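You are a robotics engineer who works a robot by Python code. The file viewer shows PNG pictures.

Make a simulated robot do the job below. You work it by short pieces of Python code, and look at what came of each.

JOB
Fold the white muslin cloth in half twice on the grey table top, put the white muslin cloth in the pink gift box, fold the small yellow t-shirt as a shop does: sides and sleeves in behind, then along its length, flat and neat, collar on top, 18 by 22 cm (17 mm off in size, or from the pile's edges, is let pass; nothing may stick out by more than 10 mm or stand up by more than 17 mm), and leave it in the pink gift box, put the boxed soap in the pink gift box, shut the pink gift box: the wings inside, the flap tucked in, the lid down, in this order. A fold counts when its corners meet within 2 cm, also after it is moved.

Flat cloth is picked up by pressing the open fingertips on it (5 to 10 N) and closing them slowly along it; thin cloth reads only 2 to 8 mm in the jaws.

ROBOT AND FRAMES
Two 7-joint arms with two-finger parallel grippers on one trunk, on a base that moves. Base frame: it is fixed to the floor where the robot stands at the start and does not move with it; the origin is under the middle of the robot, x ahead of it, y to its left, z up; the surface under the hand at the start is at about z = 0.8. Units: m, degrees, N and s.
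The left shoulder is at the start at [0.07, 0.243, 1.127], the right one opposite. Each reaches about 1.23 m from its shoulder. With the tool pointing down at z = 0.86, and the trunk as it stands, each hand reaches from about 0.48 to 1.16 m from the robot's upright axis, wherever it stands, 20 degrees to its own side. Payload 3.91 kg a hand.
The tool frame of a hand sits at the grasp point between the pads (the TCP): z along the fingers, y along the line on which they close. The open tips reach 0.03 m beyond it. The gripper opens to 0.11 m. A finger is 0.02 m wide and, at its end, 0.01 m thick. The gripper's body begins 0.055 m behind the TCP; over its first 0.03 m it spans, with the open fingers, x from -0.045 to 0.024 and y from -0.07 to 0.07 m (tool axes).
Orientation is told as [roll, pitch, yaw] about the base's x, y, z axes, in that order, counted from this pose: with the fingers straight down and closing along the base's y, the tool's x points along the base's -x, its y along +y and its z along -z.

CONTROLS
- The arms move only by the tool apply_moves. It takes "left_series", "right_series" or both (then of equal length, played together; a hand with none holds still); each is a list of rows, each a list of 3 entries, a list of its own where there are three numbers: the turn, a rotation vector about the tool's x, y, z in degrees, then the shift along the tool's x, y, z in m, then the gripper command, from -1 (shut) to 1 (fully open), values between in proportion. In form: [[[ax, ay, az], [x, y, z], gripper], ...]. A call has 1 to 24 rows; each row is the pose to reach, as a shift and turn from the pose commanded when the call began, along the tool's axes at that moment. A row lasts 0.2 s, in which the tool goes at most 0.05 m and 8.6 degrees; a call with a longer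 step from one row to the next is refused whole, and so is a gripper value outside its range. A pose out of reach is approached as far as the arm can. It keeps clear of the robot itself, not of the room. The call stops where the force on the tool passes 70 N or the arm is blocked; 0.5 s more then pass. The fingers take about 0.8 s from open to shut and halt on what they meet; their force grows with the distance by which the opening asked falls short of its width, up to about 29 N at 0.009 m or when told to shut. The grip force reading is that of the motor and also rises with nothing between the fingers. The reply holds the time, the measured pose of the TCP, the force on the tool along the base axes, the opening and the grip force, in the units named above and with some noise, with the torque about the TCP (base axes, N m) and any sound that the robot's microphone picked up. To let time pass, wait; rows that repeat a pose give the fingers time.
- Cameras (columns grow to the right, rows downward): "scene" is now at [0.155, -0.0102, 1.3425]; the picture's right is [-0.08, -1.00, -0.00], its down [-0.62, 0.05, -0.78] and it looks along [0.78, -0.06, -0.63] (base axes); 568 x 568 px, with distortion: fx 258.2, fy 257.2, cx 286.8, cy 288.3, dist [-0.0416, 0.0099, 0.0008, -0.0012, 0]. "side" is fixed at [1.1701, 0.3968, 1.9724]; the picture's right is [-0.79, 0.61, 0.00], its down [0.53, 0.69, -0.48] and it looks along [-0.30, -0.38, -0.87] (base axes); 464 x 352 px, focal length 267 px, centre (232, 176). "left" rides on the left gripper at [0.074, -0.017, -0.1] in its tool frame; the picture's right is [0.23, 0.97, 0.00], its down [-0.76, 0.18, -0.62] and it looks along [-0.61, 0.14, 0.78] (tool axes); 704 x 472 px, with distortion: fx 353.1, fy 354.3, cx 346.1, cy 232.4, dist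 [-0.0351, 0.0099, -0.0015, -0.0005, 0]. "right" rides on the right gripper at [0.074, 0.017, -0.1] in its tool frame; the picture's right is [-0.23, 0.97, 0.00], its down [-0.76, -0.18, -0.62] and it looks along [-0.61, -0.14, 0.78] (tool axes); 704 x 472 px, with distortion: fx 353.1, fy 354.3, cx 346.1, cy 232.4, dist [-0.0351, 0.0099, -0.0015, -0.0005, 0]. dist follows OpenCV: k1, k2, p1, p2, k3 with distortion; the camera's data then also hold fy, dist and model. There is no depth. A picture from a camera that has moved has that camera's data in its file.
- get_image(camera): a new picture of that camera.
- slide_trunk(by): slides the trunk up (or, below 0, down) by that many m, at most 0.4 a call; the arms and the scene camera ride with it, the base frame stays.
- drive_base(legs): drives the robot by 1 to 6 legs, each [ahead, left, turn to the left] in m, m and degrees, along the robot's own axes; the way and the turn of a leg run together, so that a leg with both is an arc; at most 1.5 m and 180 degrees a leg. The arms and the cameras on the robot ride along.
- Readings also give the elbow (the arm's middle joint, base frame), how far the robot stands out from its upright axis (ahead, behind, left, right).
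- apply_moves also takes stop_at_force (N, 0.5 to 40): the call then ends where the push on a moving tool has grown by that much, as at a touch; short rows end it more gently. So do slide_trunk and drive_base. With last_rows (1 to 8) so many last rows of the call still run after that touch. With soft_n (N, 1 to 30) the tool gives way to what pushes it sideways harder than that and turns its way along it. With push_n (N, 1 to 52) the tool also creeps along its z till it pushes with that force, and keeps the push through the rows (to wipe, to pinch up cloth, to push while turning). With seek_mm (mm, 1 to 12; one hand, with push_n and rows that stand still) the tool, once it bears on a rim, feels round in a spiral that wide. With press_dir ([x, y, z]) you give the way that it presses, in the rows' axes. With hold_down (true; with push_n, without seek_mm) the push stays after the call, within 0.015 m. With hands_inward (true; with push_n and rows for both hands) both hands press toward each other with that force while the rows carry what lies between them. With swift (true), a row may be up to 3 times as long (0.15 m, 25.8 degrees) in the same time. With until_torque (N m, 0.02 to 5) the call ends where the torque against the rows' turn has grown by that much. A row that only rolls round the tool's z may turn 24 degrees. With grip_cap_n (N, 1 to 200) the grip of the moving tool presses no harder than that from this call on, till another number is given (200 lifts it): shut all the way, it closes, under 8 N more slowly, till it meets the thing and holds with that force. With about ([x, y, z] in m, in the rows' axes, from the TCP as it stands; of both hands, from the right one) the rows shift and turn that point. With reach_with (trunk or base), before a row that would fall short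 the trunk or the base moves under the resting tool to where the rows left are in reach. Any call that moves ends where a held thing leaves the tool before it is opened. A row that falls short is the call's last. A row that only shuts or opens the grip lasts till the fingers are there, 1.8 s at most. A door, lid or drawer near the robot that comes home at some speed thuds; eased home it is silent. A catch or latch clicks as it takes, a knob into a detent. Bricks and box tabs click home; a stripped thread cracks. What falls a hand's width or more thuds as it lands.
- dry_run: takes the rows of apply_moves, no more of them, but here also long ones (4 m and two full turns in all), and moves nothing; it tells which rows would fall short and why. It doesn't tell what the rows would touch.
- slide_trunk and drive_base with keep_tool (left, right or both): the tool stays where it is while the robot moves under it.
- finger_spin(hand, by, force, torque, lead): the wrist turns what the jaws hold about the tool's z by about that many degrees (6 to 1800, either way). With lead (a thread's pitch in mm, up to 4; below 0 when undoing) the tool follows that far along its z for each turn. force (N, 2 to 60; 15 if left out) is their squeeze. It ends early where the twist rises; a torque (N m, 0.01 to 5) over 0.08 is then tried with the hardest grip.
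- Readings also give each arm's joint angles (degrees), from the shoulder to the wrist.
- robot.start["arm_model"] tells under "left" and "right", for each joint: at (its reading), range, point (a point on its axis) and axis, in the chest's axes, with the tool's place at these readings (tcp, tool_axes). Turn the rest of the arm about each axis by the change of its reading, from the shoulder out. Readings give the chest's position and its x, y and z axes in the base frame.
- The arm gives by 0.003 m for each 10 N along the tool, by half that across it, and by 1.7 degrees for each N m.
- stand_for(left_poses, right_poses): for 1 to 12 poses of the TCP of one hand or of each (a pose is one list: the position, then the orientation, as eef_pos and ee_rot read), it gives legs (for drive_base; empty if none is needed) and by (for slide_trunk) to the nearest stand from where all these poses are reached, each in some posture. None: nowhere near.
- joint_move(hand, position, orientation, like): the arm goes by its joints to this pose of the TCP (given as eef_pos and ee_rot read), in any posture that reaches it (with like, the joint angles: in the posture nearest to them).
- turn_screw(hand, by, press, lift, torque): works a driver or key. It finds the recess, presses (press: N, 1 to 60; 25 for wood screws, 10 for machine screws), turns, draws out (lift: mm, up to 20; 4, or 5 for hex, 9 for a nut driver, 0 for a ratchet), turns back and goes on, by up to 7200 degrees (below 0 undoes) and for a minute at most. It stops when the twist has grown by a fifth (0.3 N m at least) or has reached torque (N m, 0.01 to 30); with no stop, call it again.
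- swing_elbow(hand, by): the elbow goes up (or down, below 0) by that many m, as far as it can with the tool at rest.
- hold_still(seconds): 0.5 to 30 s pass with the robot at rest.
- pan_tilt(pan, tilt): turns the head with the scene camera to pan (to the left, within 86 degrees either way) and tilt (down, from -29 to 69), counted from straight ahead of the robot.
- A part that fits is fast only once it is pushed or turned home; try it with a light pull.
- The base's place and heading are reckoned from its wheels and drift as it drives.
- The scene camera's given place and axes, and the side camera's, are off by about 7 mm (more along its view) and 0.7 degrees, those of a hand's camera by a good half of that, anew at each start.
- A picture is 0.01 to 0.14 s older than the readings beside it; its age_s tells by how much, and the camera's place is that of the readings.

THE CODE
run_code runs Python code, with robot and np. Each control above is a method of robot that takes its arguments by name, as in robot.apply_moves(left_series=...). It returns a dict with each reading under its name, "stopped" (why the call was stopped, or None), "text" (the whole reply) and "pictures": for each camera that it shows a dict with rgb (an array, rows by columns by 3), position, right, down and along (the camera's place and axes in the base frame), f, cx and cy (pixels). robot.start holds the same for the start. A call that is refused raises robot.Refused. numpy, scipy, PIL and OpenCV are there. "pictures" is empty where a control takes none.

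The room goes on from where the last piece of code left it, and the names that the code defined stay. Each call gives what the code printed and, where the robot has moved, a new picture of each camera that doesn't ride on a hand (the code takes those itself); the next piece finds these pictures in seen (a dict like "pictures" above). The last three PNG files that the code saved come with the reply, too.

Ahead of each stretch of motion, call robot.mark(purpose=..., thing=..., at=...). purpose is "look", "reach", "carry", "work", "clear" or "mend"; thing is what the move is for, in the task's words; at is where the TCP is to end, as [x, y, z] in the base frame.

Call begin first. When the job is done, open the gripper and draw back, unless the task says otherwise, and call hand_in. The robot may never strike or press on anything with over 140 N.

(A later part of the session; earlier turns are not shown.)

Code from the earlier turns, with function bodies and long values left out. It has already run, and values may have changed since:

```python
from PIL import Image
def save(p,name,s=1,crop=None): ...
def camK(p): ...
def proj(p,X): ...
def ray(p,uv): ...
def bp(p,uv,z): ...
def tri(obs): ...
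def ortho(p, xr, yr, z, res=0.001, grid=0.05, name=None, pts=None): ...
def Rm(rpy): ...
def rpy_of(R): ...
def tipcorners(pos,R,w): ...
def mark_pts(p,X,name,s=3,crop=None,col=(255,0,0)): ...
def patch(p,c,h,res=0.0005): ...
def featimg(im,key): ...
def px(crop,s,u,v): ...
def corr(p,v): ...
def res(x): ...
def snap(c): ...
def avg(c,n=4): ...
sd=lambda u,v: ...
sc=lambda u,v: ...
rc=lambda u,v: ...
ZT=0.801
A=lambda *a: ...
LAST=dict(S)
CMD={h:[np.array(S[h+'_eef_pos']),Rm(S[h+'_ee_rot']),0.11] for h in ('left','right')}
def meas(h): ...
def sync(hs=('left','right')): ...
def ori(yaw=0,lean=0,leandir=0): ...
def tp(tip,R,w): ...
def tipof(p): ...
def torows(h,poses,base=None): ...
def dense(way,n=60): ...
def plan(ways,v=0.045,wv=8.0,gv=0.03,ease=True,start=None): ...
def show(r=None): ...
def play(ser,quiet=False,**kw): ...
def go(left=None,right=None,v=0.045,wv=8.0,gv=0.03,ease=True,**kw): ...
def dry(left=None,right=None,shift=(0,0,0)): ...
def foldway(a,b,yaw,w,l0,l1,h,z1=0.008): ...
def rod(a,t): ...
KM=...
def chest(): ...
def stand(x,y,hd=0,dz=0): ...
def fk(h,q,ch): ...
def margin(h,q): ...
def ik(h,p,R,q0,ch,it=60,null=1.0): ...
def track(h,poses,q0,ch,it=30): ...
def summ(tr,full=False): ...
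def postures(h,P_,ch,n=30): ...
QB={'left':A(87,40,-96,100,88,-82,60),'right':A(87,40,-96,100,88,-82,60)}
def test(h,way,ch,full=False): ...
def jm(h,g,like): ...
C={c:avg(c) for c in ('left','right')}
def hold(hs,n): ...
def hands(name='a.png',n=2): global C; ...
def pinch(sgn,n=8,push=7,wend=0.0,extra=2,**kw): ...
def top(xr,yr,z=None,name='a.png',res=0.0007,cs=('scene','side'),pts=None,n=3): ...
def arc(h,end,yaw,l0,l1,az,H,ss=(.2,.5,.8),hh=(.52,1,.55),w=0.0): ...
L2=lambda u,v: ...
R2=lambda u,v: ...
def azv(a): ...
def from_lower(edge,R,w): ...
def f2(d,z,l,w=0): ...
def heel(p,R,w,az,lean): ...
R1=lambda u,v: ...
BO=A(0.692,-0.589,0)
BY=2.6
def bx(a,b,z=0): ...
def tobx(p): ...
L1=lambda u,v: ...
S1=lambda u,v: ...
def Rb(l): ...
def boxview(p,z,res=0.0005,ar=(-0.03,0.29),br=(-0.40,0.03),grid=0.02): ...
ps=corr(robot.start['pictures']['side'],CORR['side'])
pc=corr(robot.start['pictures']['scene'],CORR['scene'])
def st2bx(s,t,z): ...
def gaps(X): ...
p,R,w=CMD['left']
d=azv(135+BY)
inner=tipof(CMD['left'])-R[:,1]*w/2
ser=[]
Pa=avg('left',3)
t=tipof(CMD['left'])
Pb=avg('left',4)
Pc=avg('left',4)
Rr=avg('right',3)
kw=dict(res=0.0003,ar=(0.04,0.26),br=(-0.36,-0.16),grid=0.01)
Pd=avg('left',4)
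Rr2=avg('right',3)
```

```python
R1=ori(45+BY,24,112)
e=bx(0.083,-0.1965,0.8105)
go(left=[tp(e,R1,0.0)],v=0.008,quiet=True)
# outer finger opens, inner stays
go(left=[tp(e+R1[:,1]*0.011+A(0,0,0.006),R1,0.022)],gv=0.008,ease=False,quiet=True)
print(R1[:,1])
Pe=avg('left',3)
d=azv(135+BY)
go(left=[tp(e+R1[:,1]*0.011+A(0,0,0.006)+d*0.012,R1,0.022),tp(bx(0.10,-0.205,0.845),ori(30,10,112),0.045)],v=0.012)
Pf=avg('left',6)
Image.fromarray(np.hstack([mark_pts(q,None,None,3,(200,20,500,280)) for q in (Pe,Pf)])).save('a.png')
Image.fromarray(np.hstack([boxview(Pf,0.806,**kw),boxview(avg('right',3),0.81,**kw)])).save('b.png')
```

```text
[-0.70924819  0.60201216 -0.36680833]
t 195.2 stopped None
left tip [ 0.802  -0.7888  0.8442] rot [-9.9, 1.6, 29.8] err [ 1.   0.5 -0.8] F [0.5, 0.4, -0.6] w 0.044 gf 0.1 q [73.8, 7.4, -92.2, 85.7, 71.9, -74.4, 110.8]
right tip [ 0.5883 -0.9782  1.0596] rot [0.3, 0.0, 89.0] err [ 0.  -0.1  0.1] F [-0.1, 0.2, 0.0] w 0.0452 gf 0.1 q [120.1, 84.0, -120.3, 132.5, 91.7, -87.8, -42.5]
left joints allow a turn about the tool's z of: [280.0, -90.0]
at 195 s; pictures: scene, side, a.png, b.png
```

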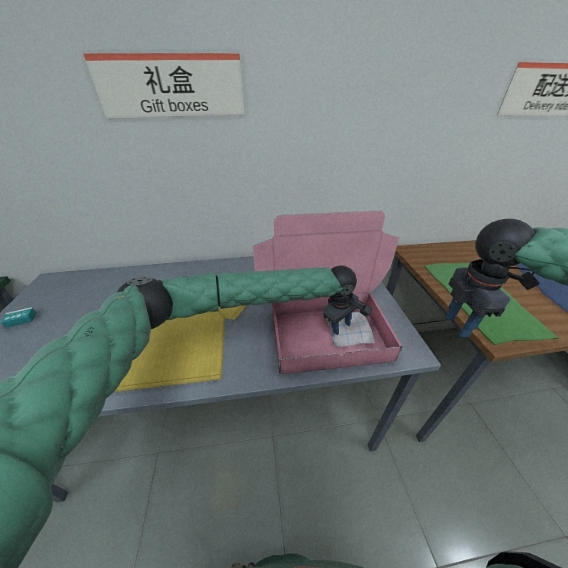

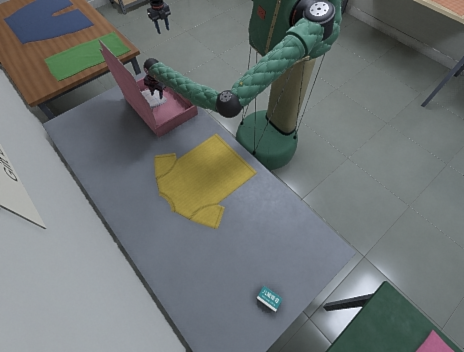

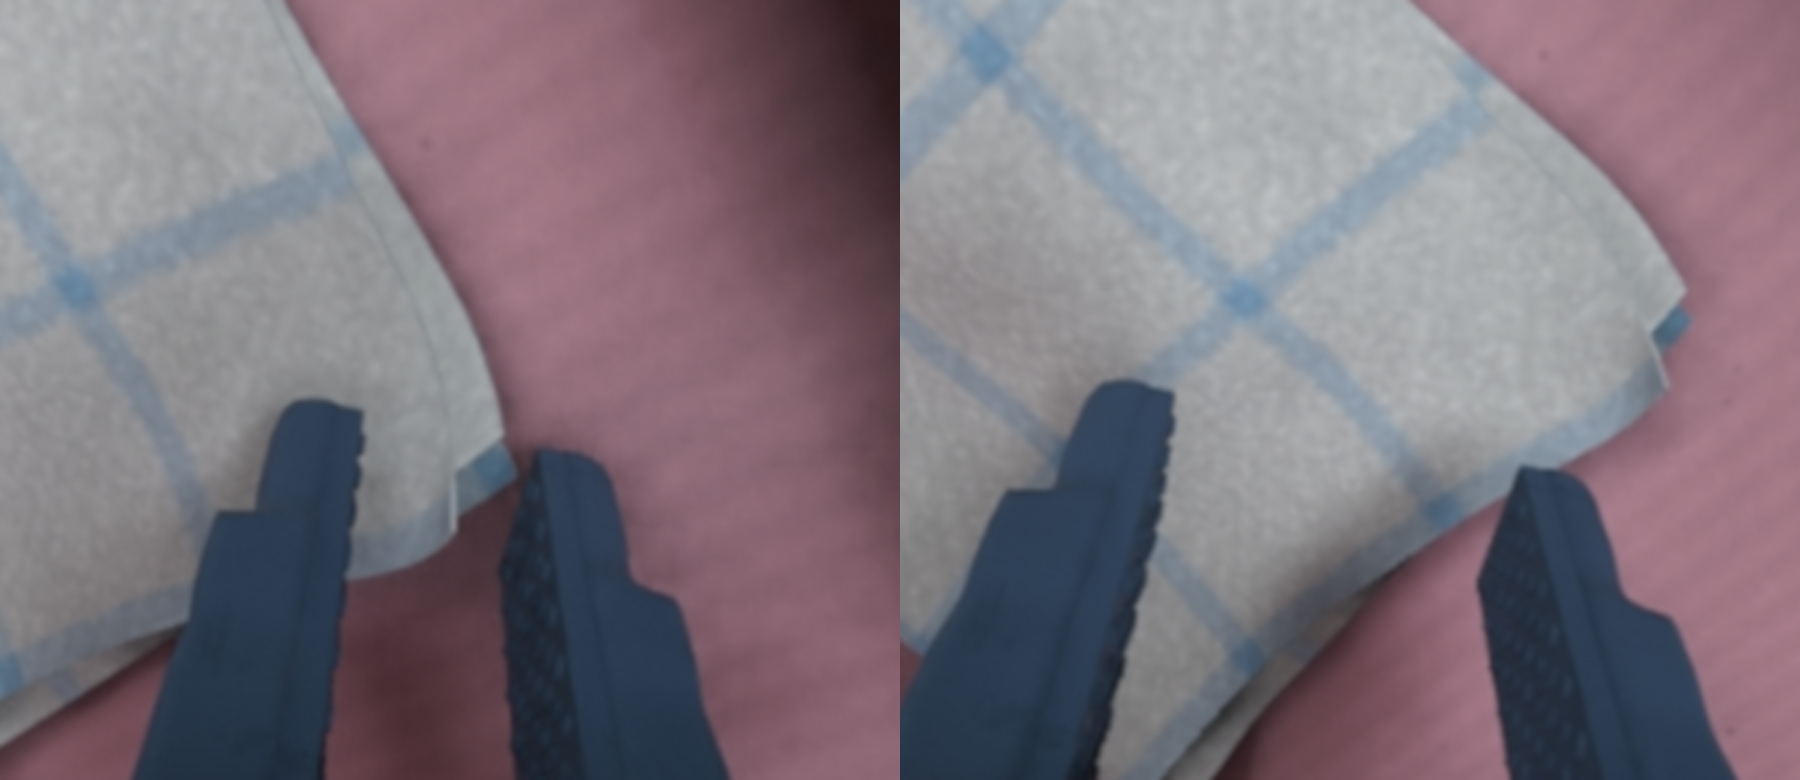

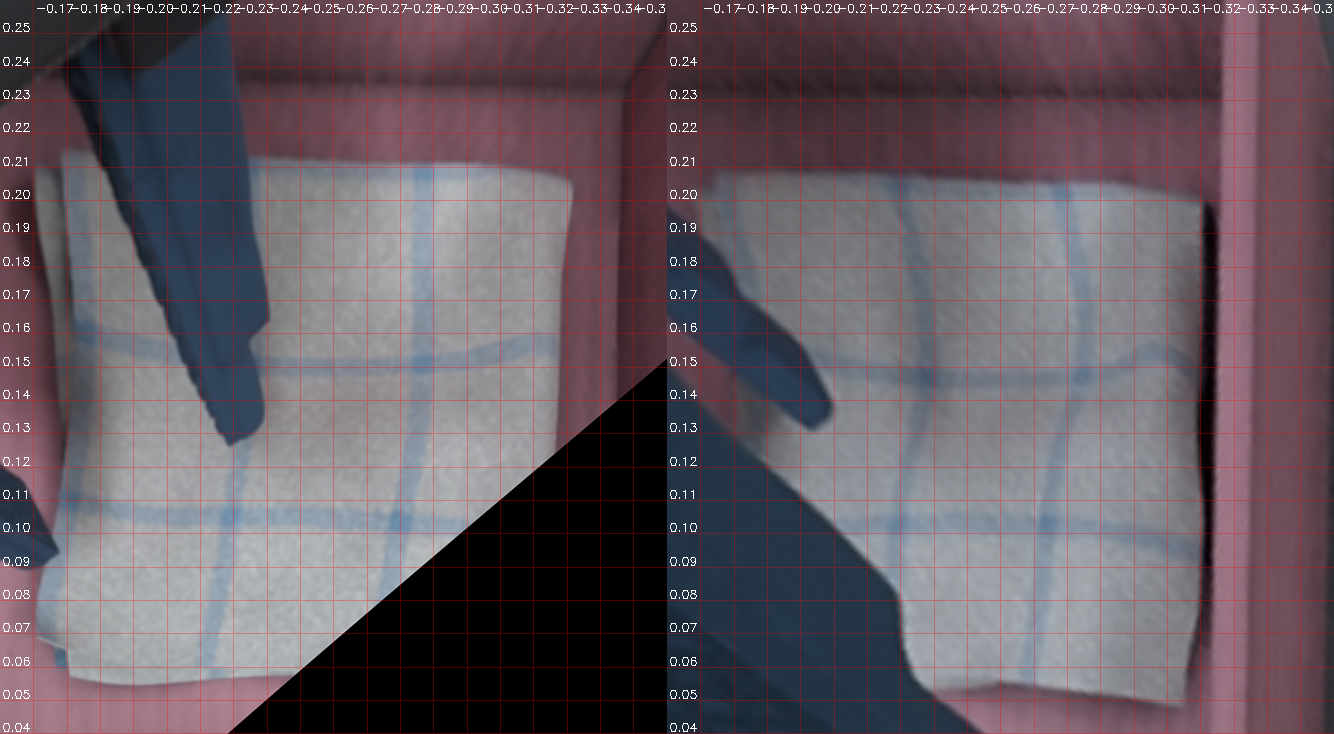

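```python
C['scene']=avg('scene',6);C['side']=avg('side',6);C['right']=avg('right',4)
k2=dict(res=0.0006,ar=(-0.08,0.30),br=(-0.40,0.08))
Image.fromarray(np.hstack([boxview(q,0.804,**k2) for q in (Pf,C['scene'])])).save('a.png')
Image.fromarray(np.hstack([boxview(q,0.872,**k2) for q in (C['right'],C['scene'])])).save('b.png')
Image.fromarray(np.hstack([mark_pts(ps,None,None,5,(80,20,230,150)),mark_pts(C['side'],None,None,5,(80,20,230,150))])).save('c.png')
```

```text
at 195 s; pictures: a.png, b.png, c.png
```

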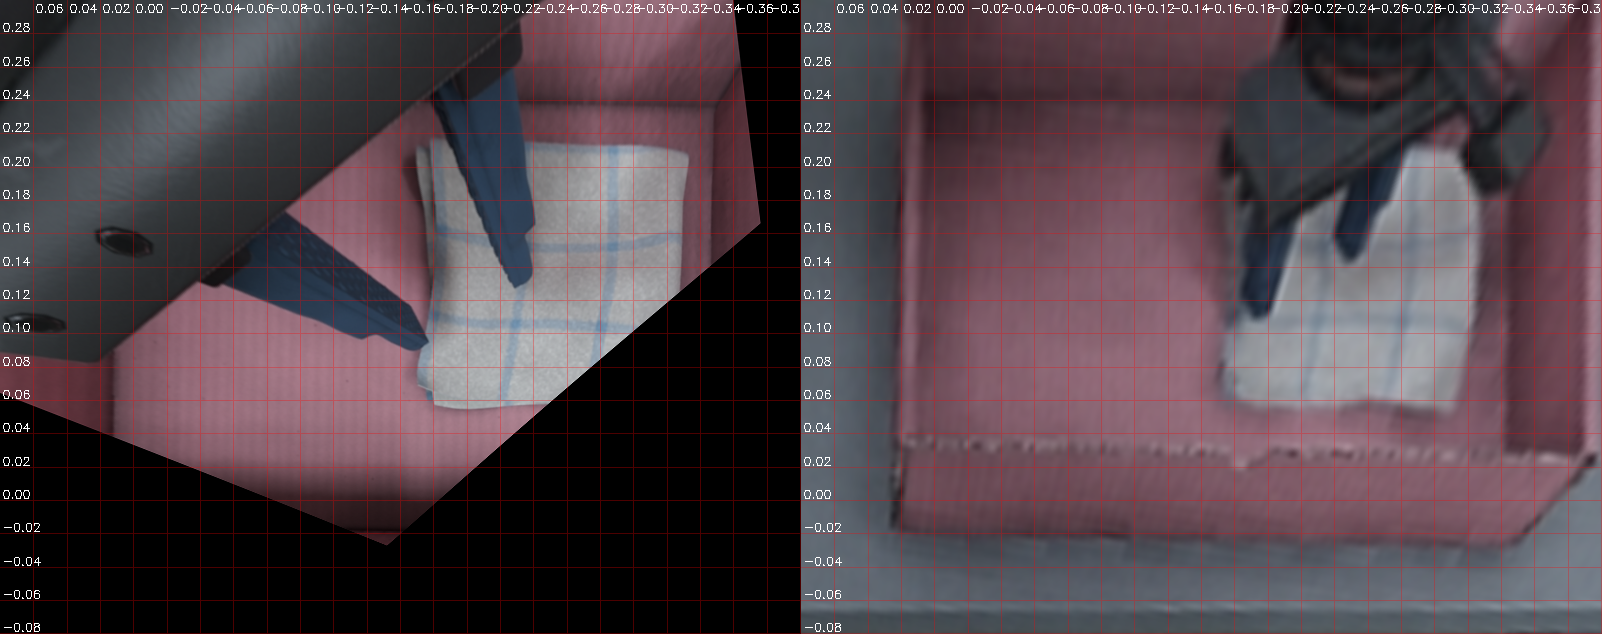

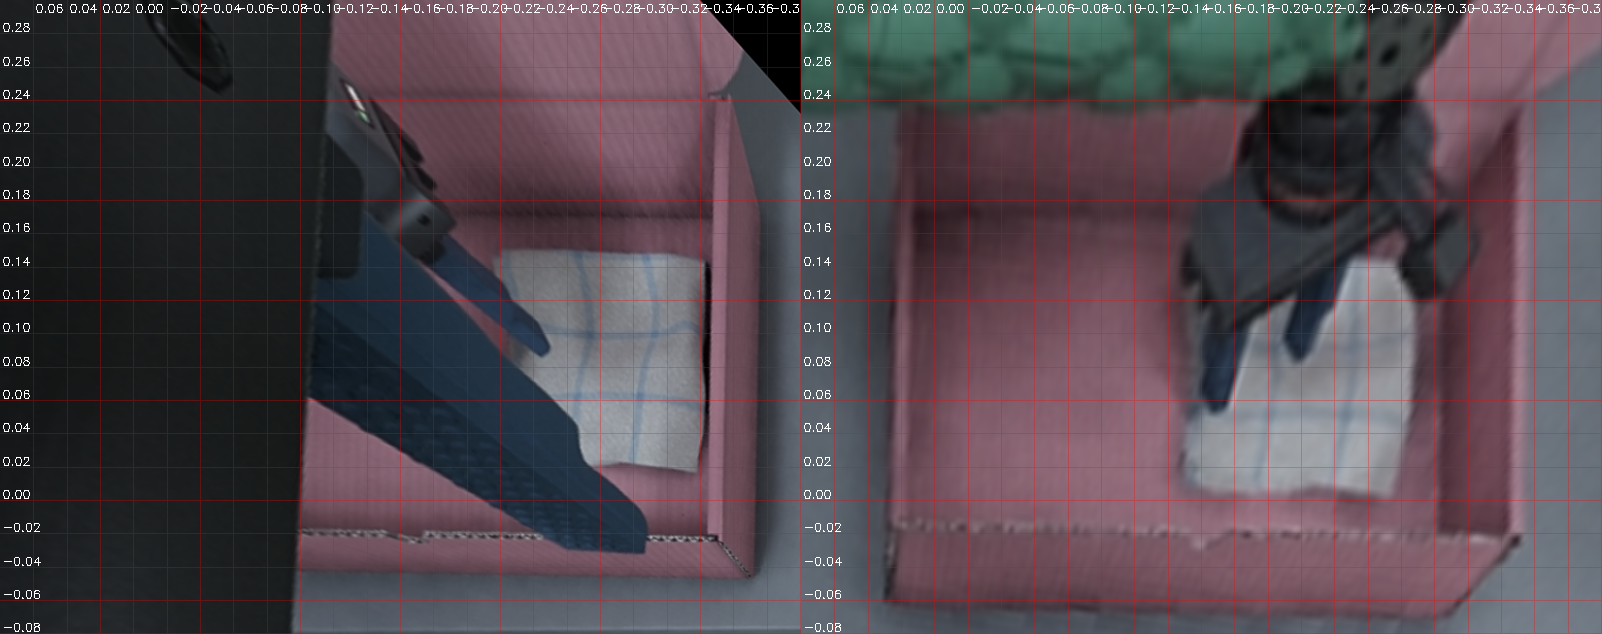

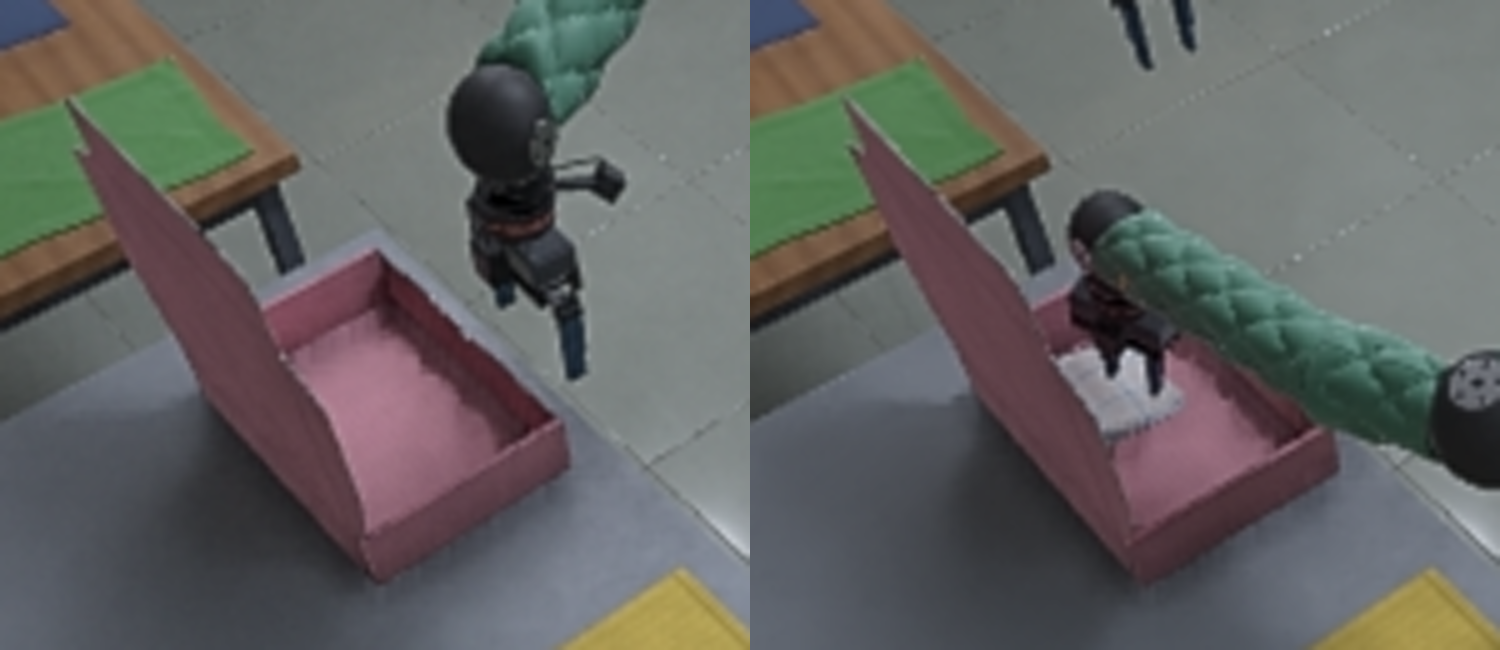

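```python
BO_old,BY_old=BO.copy(),BY
def handboxes(h,w):
    s=-1 if h=='left' else 1
    return {'f+':(A(-.01,w/2,-.055),A(.01,w/2+.012,.03)),'f-':(A(-.01,-w/2-.012,-.055),A(.01,-w/2,.03)),
      'body':(A(-.045,-.07,-.085),A(.024,.07,-.055)),'body2':(A(-.05,-.055,-.13),A(.035,.055,-.085)),
      'cam':(A(.052,s*.017-.022,-.135),A(.096,s*.017+.022,-.088)),'wrist':(A(-.045,-.045,-.27),A(.045,.045,-.13))}
def boxpts(lid=90,flap=True):
    P_=[];Wd=0.361;D=0.256
    for z in np.arange(0.807,0.873,0.005):
        for a in np.arange(0,D,0.004):
            for b in (0,0.008,-Wd,-Wd-0.008): P_.append((a,b,z))
        for b in np.arange(-Wd,0,0.004):
            for a in (-0.002,D): P_.append((a,b,z))
    if lid is not None:
        c,s=np.cos(np.radians(lid)),np.sin(np.radians(lid))
        for l in np.arange(0,0.322,0.008):
            e=0.06 if l<0.257 else 0
            for b in np.arange(-Wd-e,e+0.001,0.008): P_.append((D+0.002-l*c,b,0.872+l*s))
    P_=np.array(P_);return BO[None]+P_[:,:1]*azv(BY)+P_[:,1:2]*azv(BY+90)+P_[:,2:]*A(0,0,1)
def clear(h,pose,pts):
    p,R,w=pose;L=(pts-p)@R;o={}
    for k,(lo,hi) in handboxes(h,w).items():
        dd=np.maximum(lo-L,L-hi);ds=np.linalg.norm(np.maximum(dd,0),axis=1)+np.minimum(dd.max(1),0);o[k]=ds.min()
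    k=min(o,key=o.get);return k,round(float(o[k]),4)
def lowest(h,pose):
    p,R,w=pose;o={}
    for k,(lo,hi) in handboxes(h,w).items():
        if k[0]=='f':continue
        cs=np.array([[x,y,z] for x in (lo[0],hi[0]) for y in (lo[1],hi[1]) for z in (lo[2],hi[2])]);o[k]=(p+cs@R.T)[:,2].min()-ZT
    k=min(o,key=o.get);return k,round(float(o[k]),4)
def hcloud(h,pose,step=0.008):
    p,R,w=pose;o=[]
    for k,(lo,hi) in handboxes(h,w).items():
        g=np.stack(np.meshgrid(*[np.linspace(lo[i],hi[i],max(2,int((hi[i]-lo[i])/step)+1)) for i in range(3)]),-1).reshape(-1,3)
        m=((g==lo)|(g==hi)).any(1);o.append(p+g[m]@R.T)
    return np.vstack(o)
print('BO z',BO)
pts=boxpts();dd_=azv(135+BY)
for q in (tp(e,R1,0.0),tp(e+R1[:,1]*0.011+A(0,0,0.006),R1,0.022),tp(e+R1[:,1]*0.011+A(0,0,0.006)+dd_*0.012,R1,0.022)): print(clear('left',q,pts))
BO=bx(-0.013,0.015);BY=1.3;pts=boxpts()
g=tp(bx(0.145,-0.262,0.8085),ori(8),0.055);print(clear('left',g,pts),clear('left',tp(bx(0.15,-0.274,0.806),ori(10),0.055),pts))
k3=dict(res=0.0005,ar=(-0.02,0.28),br=(-0.38,0.02))
Image.fromarray(np.hstack([boxview(q,0.804,**k3) for q in (Pf,C['scene'])])).save('a.png')
Image.fromarray(np.hstack([boxview(q,0.872,**k3) for q in (C['right'],C['scene'])])).save('b.png')
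```

```text
BO z [ 0.692 -0.589  0.   ]
('body', 0.0077)
('body', 0.0016)
('body', -0.0033)
('body', 0.0343) ('body', 0.0237)
at 195 s; pictures: a.png, b.png
```

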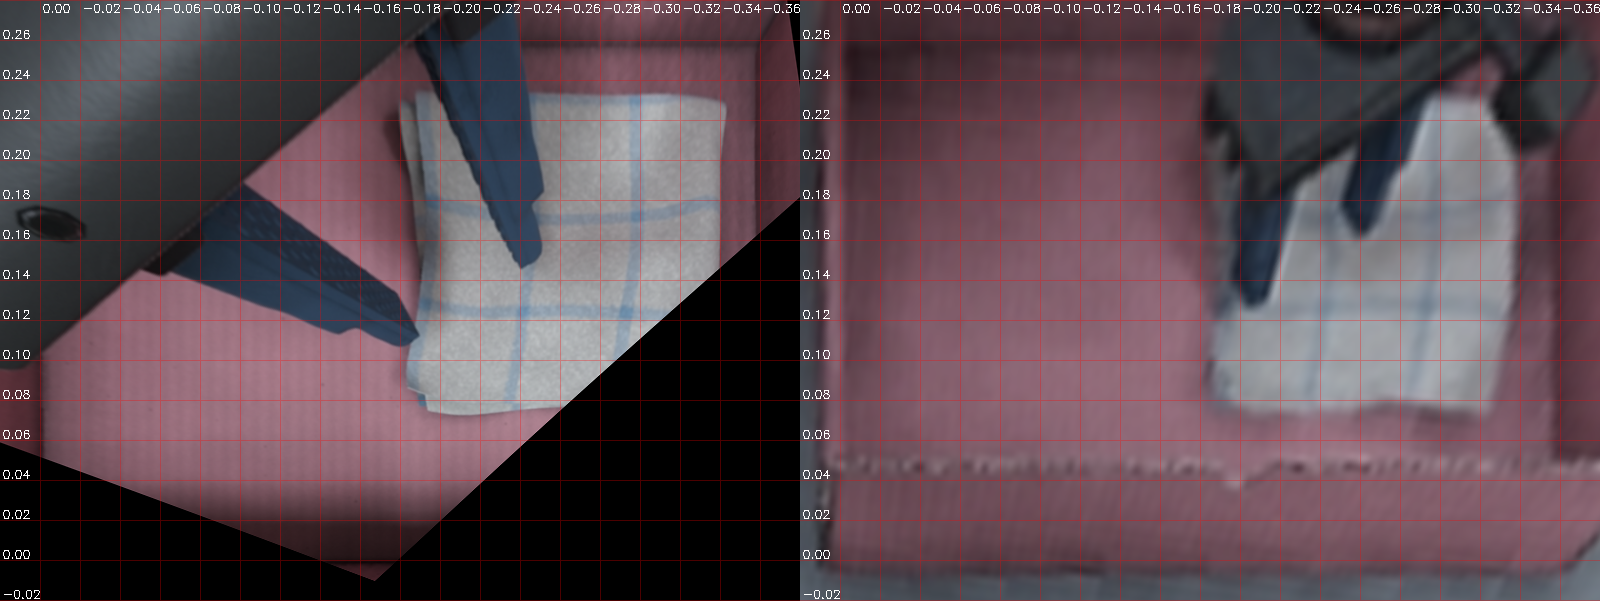

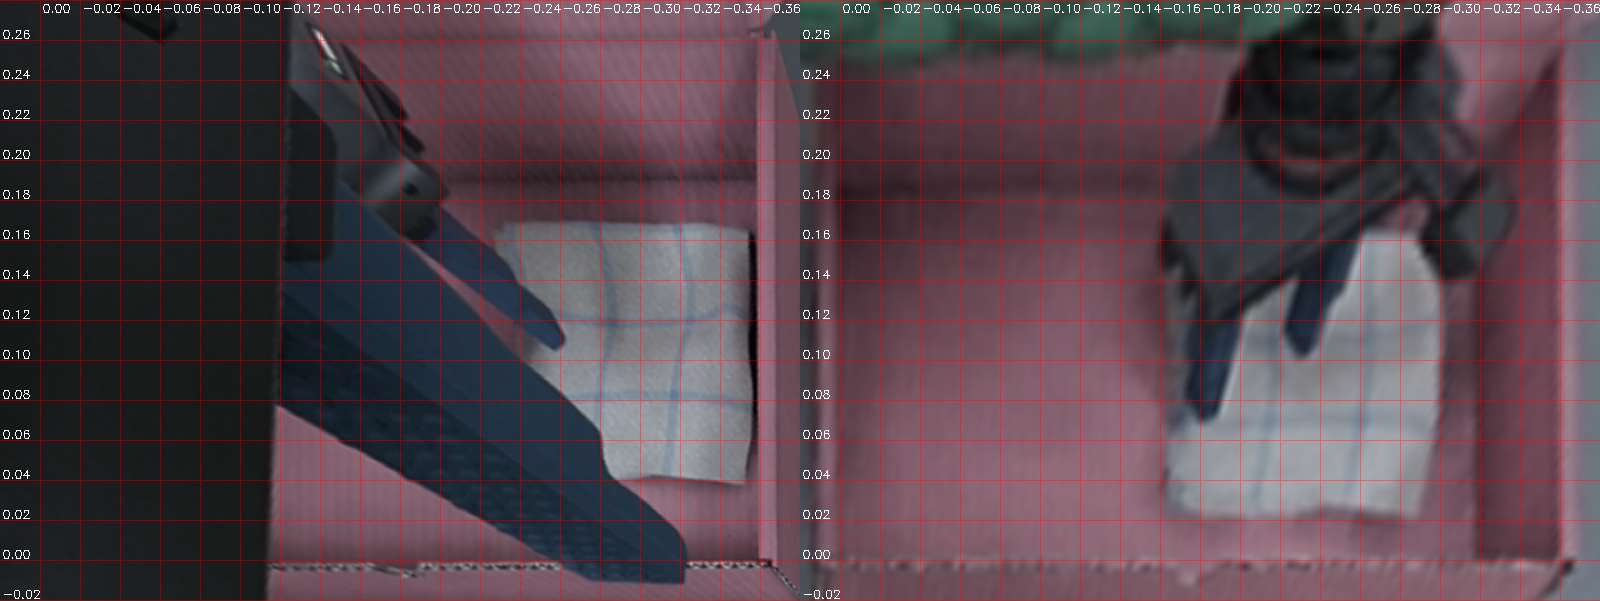

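```python
robot.mark(purpose='work',thing='white muslin cloth',at=[float(v) for v in bx(0.152,-0.272,0.838)])
go(left=[tp(bx(0.14,-0.258,0.832),ori(10),0.055),tp(bx(0.142,-0.261,0.8075),ori(8),0.055)],v=0.022,quiet=True)
r=play(hold(['left'],2),push_n=3,quiet=True);sync(['left'])
z=tipof(CMD['left'])[2]
go(left=[tp(bx(0.153,-0.272,z),ori(11),0.055)],v=0.008,wv=3,ease=False,push_n=3);sync(['left'])
robot.mark(purpose='clear',thing='white muslin cloth',at=[float(v) for v in bx(0.13,-0.24,0.875)])
go(left=[tp(bx(0.152,-0.271,0.826),ori(11),0.055),tp(bx(0.135,-0.245,0.845),ori(11),0.055)],v=0.02,quiet=True)
P5=avg('left',6)
go(left=[tp(bx(0.115,-0.15,0.875),ori(11,15,101),0.055)],v=0.035)
P6=avg('left',6)
Image.fromarray(np.hstack([P5['rgb'],P6['rgb']])).save('a.png')
Image.fromarray(np.hstack([boxview(q,0.808,**k3) for q in (P5,P6)])).save('b.png')
```

```text
t 198.4 stopped None
left tip [ 0.8367 -0.8436  0.8062] rot [-0.1, 0.2, 10.4] err [-0.7 -0.4 -0.4] F [-0.2, 0.9, 1.9] w 0.0552 gf 0.1 q [74.2, -4.6, -95.3, 66.1, 76.9, -79.6, 84.0]
right tip [ 0.5882 -0.9782  1.0594] rot [0.3, -0.1, 89.0] err [-0.1 -0.2 -0.1] F [-0.3, 0.2, 0.0] w 0.0452 gf 0.0 q [120.1, 83.9, -120.3, 132.5, 91.7, -87.8, -42.4]
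left joints allow a turn about the tool's z of: [250.0, -90.0]
t 201.2 stopped None
left tip [ 0.7957 -0.7224  0.8746] rot [-15.0, -0.3, 11.1] err [-1.1 -0.5 -0.4] F [0.0, -0.5, -0.4] w 0.0552 gf 0.0 q [74.1, 16.5, -90.2, 95.0, 73.3, -71.4, 91.3]
right tip [ 0.5883 -0.9783  1.0595] rot [0.3, -0.1, 89.0] err [ 0.  -0.3  0. ] F [-0.1, 0.1, -0.3] w 0.0452 gf 0.1 q [120.0, 84.2, -120.4, 132.3, 91.6, -87.7, -42.8]
left joints allow a turn about the tool's z of: [260.0, -120.0]
at 201 s; pictures: scene, side, a.png, b.png
```

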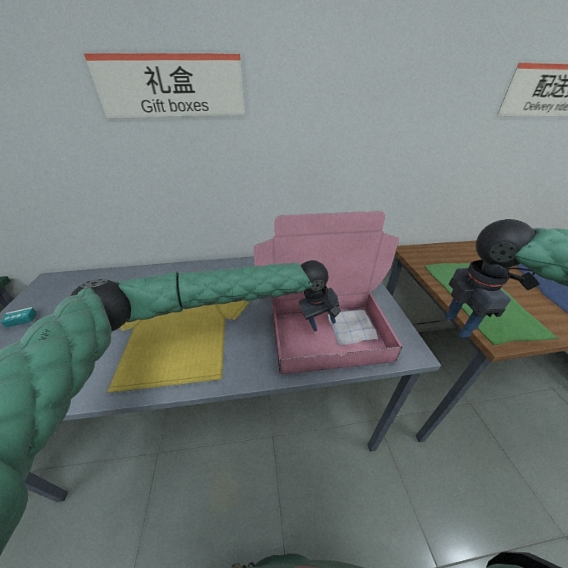

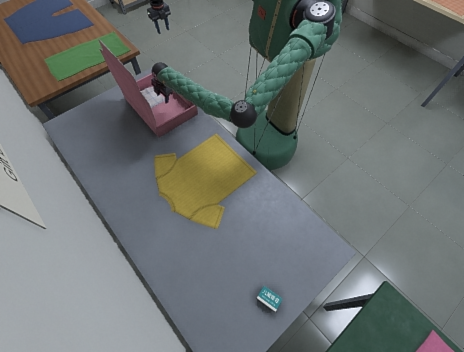

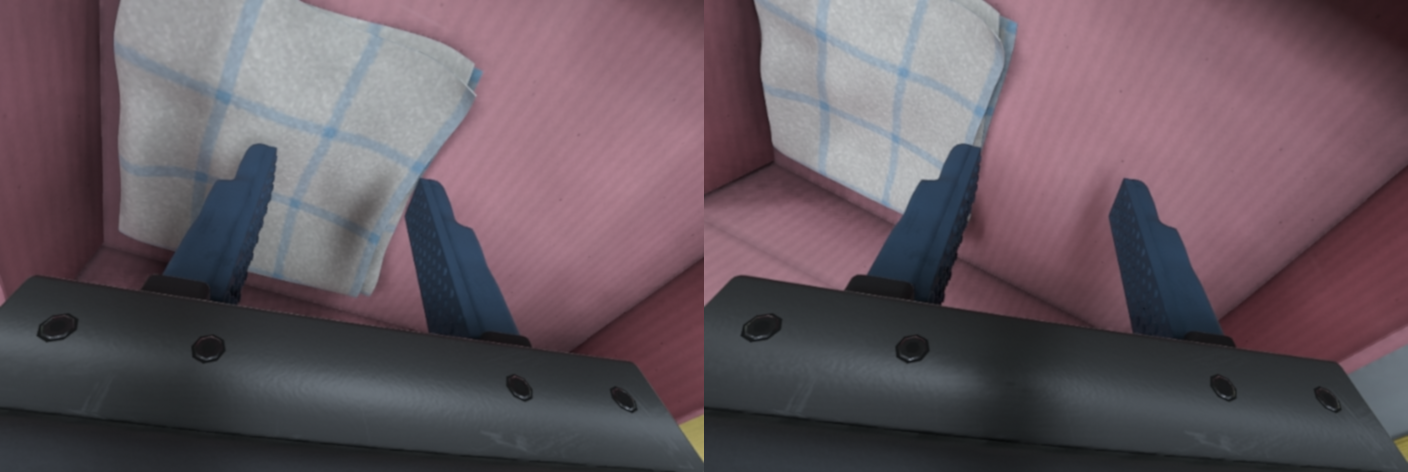

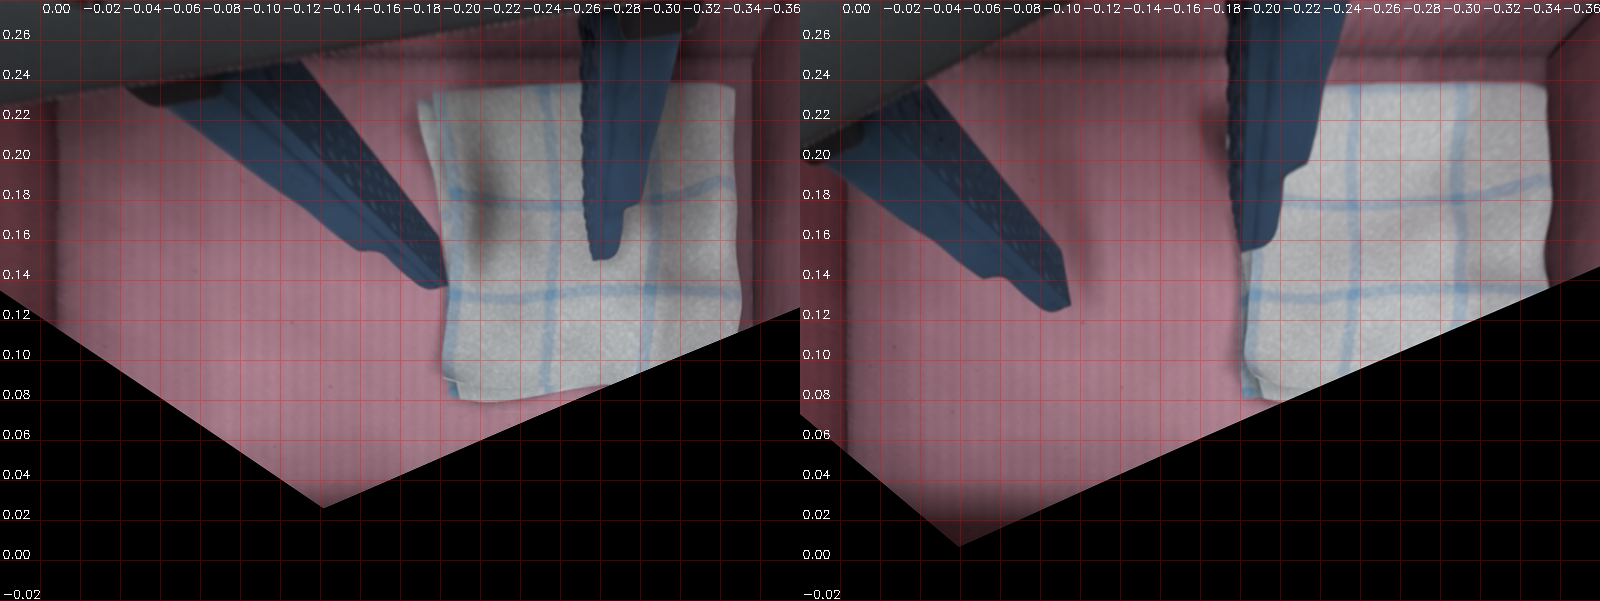

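```python
Image.fromarray(np.hstack([mark_pts(P5,None,None,10,(425,40,505,130)),mark_pts(P6,None,None,10,(255,0,335,90))])).save('a.png')
```

```text
at 201 s; pictures: a.png
```

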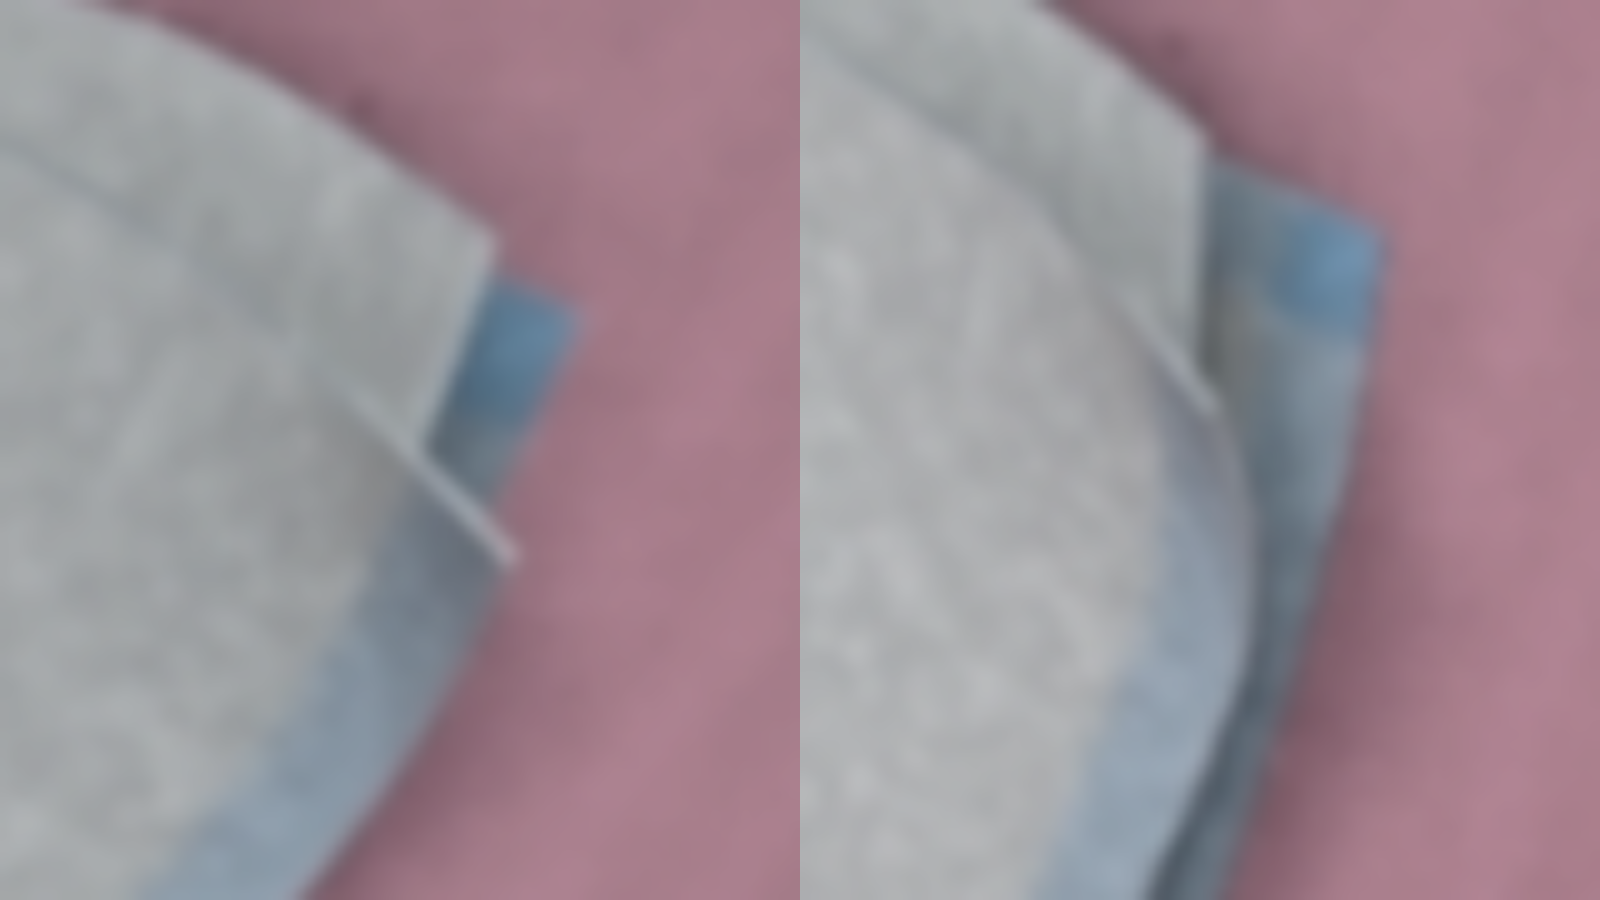

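```python
X=[]
for u,v in (((584,315),(588,235)),((502,240),(412,140)),((520,558),(418,412))):
    x,e_=tri([(P5,px((425,40),10,*u)),(P6,px((255,0),10,*v))]);X.append(x);print(tobx(x).round(4),e_)
X=np.array(X);print((np.linalg.norm(X[:,None]-X[None],axis=2)*1000).round(1))
```

```text
[ 0.0821 -0.2027  0.8034] [0.0001, 0.0001]
[ 0.0805 -0.2105  0.8099] [0.0002, 0.0002]
[ 0.0902 -0.2046  0.8155] [0.0001, 0.0001]
[[ 0.  10.3 14.7]
 [10.3  0.  12.6]
 [14.7 12.6  0. ]]
at 201 s; pictures: none, as the robot has not moved
```

```python
print(KM['left']['rng'],KM['right']['rng']); print(QB)
pp,RR_,ps_,ax=fk('left',LAST['left_joint angles'],chest());print(ps_.round(3),pp.round(3))
print(np.linalg.norm(ps_[3]-ps_[1]),np.linalg.norm(ps_[5]-ps_[3]),np.linalg.norm(pp-ps_[5]))
print([k for k in LAST.keys()]);print(LAST['text'])
```

```text
[[ -66.  170.]
 [ -23.  147.]
 [-147.  147.]
 [   2.  144.]
 [-164.  164.]
 [-115.  115.]
 [-172.  172.]] [[ -66.  170.]
 [ -23.  147.]
 [-147.  147.]
 [   2.  144.]
 [-164.  164.]
 [-115.  115.]
 [-172.  172.]]
{'left': array([ 87.,  40., -96., 100.,  88., -82.,  60.]), 'right': array([ 87.,  40., -96., 100.,  88., -82.,  60.])}
[[ 0.141 -0.376  1.278]
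 [ 0.142 -0.289  1.278]
 [ 0.293 -0.246  1.236]
 [ 0.653 -0.181  1.134]
 [ 0.716 -0.331  1.115]
 [ 0.774 -0.665  1.095]
 [ 0.778 -0.679  1.042]] [ 0.787 -0.714  0.911]
0.5420828976304503 0.5005840023364557 0.19003341129934603
['stopped', 'text', 'clock', 'left_eef_pos', 'left_ee_rot', 'left_contact_force', 'left_moment', 'left_grip_width', 'left_gripper_force', 'left_joint angles', 'left_elbow', 'right_eef_pos', 'right_ee_rot', 'right_contact_force', 'right_moment', 'right_grip_width', 'right_gripper_force', 'right_joint angles', 'right_elbow', 'trunk travel left (down, up)', 'robot x, y, heading', 'stands out', 'chest position', 'chest axes', 'head pan, tilt', 'pictures', 'arm_model', "left joints allow a turn about the tool's z of", "right joints allow a turn about the tool's z of", 'left_mean force', 'right_mean force', 'stopped in row 4 (right hand)', 'right_still pressing with']
clock: 201.2
left_eef_pos: [0.7941, -0.7148, 0.9036]
left_ee_rot: [-15.0, -0.3, 11.1]
left_contact_force: [0.0, -0.5, -0.4]
left_moment: [0.05, -0.01, 0.0]
left_grip_width: 0.0552
left_gripper_force: 0.0
left_joint angles: [74.1, 16.5, -90.2, 95.0, 73.3, -71.4, 91.3]
left_elbow: [0.653, -0.179, 1.133]
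right_eef_pos: [0.5885, -0.9784, 1.0895]
right_ee_rot: [0.3, -0.1, 89.0]
right_contact_force: [-0.1, 0.1, -0.3]
right_moment: [-0.02, 0.0, 0.01]
right_grip_width: 0.0452
right_gripper_force: 0.1
right_joint angles: [120.0, 84.2, -120.4, 132.3, 91.6, -87.7, -42.8]
right_elbow: [0.207, -1.308, 1.305]
left joints allow a turn about the tool's z of: [260.0, -120.0]
trunk travel left (down, up): [-0.723, 0.217]
robot x, y, heading: [0.065, -0.5254, -1.1]
stands out: [0.77, 0.27, 0.43, 0.87]
chest position: [0.0782, -0.5332, 1.2772]
chest axes: [[0.9998, -0.0193, -0.0082], [0.0193, 0.9998, 0.0037], [0.0082, -0.0039, 1.0]]
head pan, tilt: [-4.6, 38.2]
at 201 s; pictures: none, as the robot has not moved
```

```python
C['side']=avg('side',8)
Image.fromarray(np.hstack([ortho(p,(0.58,1.16),(-0.50,0.10),ZT+0.001,res=0.0007) for p in (pc,C['side'])])).save('a.png')
```

```text
at 201 s; pictures: a.png
```

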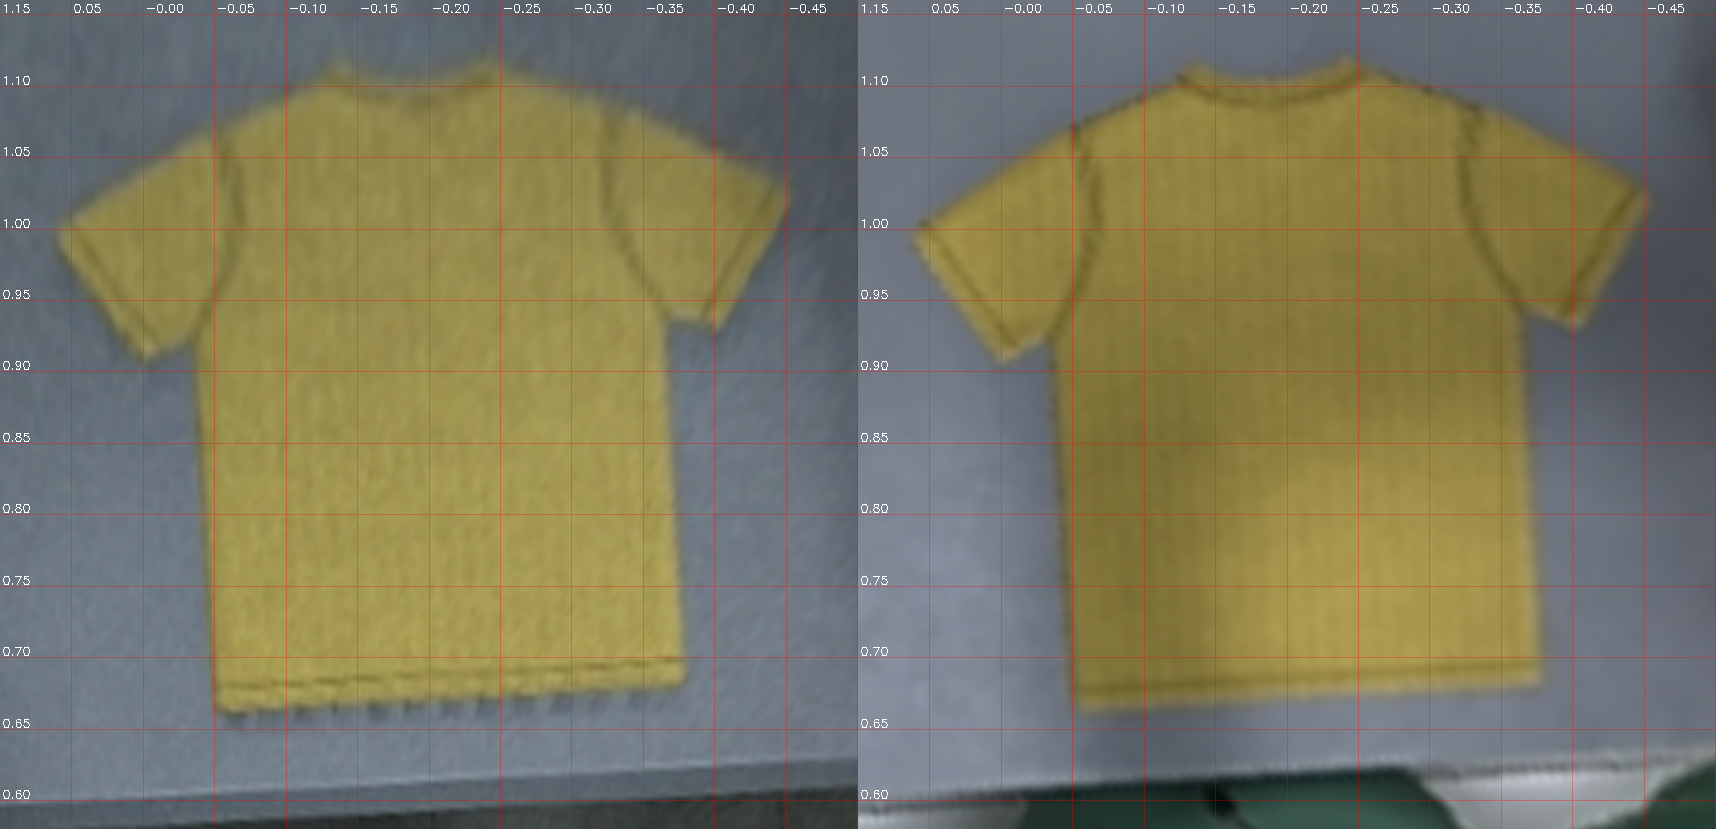

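```python
SO=A(0.6715,-0.2155,0);SA=3.7
def sh(u,v,z=0,o=None): return (SO if o is None else o)+azv(SA)*u+azv(SA+90)*v+A(0,0,ZT+z)
def tosh(p): d=np.array(p)-SO;return A(d@azv(SA),d@azv(SA+90),p[2]-ZT)
def segd(a,b,c,d):
    t=np.linspace(0,1,25)[:,None];P=a+(b-a)*t;Q=c+(d-c)*t;return np.linalg.norm(P[:,None]-Q[None],axis=2).min()
def armgap(ql,qr,ch):
    L=fk('left',ql,ch);Rr=fk('right',qr,ch)
    sl=[(L[2][1],L[2][3]),(L[2][3],L[2][5]),(L[2][5],L[0])];sr=[(Rr[2][1],Rr[2][3]),(Rr[2][3],Rr[2][5]),(Rr[2][5],Rr[0])]
    return min(segd(*a,*b) for a in sl for b in sr)
o2=SO+A(-0.035,0.15,0)
def phases(o2):
    Lp=[];Rp=[]
    def add(l,r): Lp.append(l);Rp.append(r)
    V=ori(SA)
    add(tp(sh(.338,.24,0),V,.03),tp(sh(.014,.148,0),V,.03))
    add(tp(sh(.338,.24,0.02,o2),V,0),tp(sh(.014,.148,0.01,o2),V,0))
    add(tp(sh(.338,.09,0.14,o2),V,0),tp(sh(.014,.09,0.05,o2),V,0))
    Rl=ori(SA,35,SA-90);add(tp(sh(.338,-.06,0.01,o2),Rl,0),tp(sh(.014,.04,0.01,o2),Rl,0))
    add(tp(sh(.1,-.06,0.06,o2),V,0),tp(sh(.1,-.25,0.06,o2),V,0))
    add(tp(sh(.014,-.148,0,o2),V,.03),tp(sh(.338,-.24,0,o2),V,.03))
    add(tp(sh(.014,-.09,0.05,o2),V,0),tp(sh(.338,-.09,0.14,o2),V,0))
    Rl=ori(SA,35,SA+90);add(tp(sh(.014,-.04,0.01,o2),Rl,0),tp(sh(.338,.06,0.01,o2),Rl,0))
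    add(tp(sh(.0,.1,0.06,o2),ori(SA-45),0),tp(sh(.1,-.1,0.06,o2),ori(SA+45),0))
    o3=o2-azv(SA)*0.05
    add(tp(sh(.02,.06,0,o3),ori(SA-90,55,SA+180),0),tp(sh(.02,-.06,0,o3),ori(SA+90,55,SA+180),0))
    add(tp(sh(.21,.06,0.19,o3),ori(SA-90,0,SA+180),0),tp(sh(.21,-.06,0.19,o3),ori(SA+90,0,SA+180),0))
    add(tp(sh(.40,.06,0.02,o3),ori(SA-90,-35,SA+180),0),tp(sh(.40,-.06,0.02,o3),ori(SA+90,-35,SA+180),0))
    return Lp,Rp
Lp,Rp=phases(o2)
for st_ in [(0.0,-0.1,0,0.15),(0.06,-0.1,0,0.15),(0.06,-0.1,0,0.3),(0.12,-0.1,0,0.3),(0.06,-0.1,0,0.05)]:
    ch=stand(*st_);tl=track('left',Lp,QB['left'],ch,60);tr=track('right',Rp,QB['right'],ch,60)
    print(st_)
    print('  L m',[int(t[2]) for t in tl],'e',round(max(t[1] for t in tl),3));print('  R m',[int(t[2]) for t in tr],'e',round(max(t[1] for t in tr),3))
    print('  gap',[round(armgap(a[0],b[0],ch),2) for a,b in zip(tl,tr)])
```

```text
(0.0, -0.1, 0, 0.15)
  L m [36, 35, 29, 14, 31, 33, 33, 33, 26, 15, 28, 0] e 0.039
  R m [35, 33, 33, 37, 33, 35, 29, 0, 0, 0, 0, 0] e 1.738
  gap [np.float64(0.26), np.float64(0.25), np.float64(0.24), np.float64(0.14), np.float64(0.19), np.float64(0.23), np.float64(0.22), np.float64(0.11), np.float64(0.46), np.float64(0.44), np.float64(0.44), np.float64(0.43)]
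(0.06, -0.1, 0, 0.15)
  L m [36, 35, 30, 15, 33, 33, 31, 26, 19, 10, 27, 8] e 0.0
  R m [34, 32, 33, 29, 33, 35, 30, 12, 33, 13, 28, 5] e 0.011
  gap [np.float64(0.29), np.float64(0.27), np.float64(0.26), np.float64(0.2), np.float64(0.19), np.float64(0.26), np.float64(0.25), np.float64(0.17), np.float64(0.22), np.float64(0.12), np.float64(0.12), np.float64(0.12)]
(0.06, -0.1, 0, 0.3)
  L m [43, 41, 34, 14, 33, 33, 33, 37, 28, 26, 30, 14] e 0.03
  R m [37, 33, 32, 41, 37, 41, 33, 4, 35, 28, 30, 5] e 0.069
  gap [np.float64(0.27), np.float64(0.26), np.float64(0.26), np.float64(0.17), np.float64(0.19), np.float64(0.24), np.float64(0.25), np.float64(0.16), np.float64(0.22), np.float64(0.12), np.float64(0.12), np.float64(0.13)]
(0.12, -0.1, 0, 0.3)
  L m [43, 42, 34, 18, 33, 32, 31, 31, 21, 22, 29, 16] e 0.0
  R m [35, 31, 31, 35, 34, 41, 33, 11, 35, 24, 29, 13] e 0.006
  gap [np.float64(0.3), np.float64(0.28), np.float64(0.28), np.float64(0.22), np.float64(0.19), np.float64(0.26), np.float64(0.27), np.float64(0.19), np.float64(0.22), np.float64(0.12), np.float64(0.12), np.float64(0.12)]
(0.06, -0.1, 0, 0.05)
  L m [32, 31, 27, 13, 32, 33, 27, 20, 15, 2, 26, 6] e 0.0
  R m [30, 33, 31, 24, 30, 32, 27, 12, 32, 5, 27, 2] e 0.0
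  gap [np.float64(0.29), np.float64(0.28), np.float64(0.26), np.float64(0.21), np.float64(0.19), np.float64(0.26), np.float64(0.25), np.float64(0.19), np.float64(0.22), np.float64(0.12), np.float64(0.12), np.float64(0.12)]
at 201 s; pictures: none, as the robot has not moved
```

```python
robot.mark(purpose='reach',thing='small yellow t-shirt',at=[0.99,0.04,0.87])
r=robot.slide_trunk(by=0.12);LAST.update(r);sync()
print(r['stopped'],LAST['chest position'])
r=robot.drive_base(legs=[[0.037,0.426,1.1]]);LAST.update(r);sync();show(r)
print(LAST['robot x, y, heading'],LAST['chest position'])
top((0.55,1.16),(-0.55,0.15),ZT+0.001,res=0.0008)
```

```text
None [0.0795, -0.5341, 1.3971]
t 205.9 stopped None
left tip [ 0.8389 -0.2952  0.9943] rot [-14.7, -0.3, 12.0] err [0. 0. 0.] F [0.6, -0.5, 0.1] w 0.0552 gf 0.1 q [74.5, 16.4, -90.7, 95.0, 73.6, -71.2, 91.5]
right tip [ 0.6352 -0.5546  1.1779] rot [0.3, -0.2, 89.8] err [0. 0. 0.] F [-0.4, -0.4, -0.2] w 0.0452 gf 0.1 q [120.3, 84.4, -120.7, 132.4, 91.6, -87.7, -42.9]
[0.1047, -0.1112, -0.2] [0.1197, -0.1163, 1.3972]
at 206 s; pictures: scene, side, a.png
```

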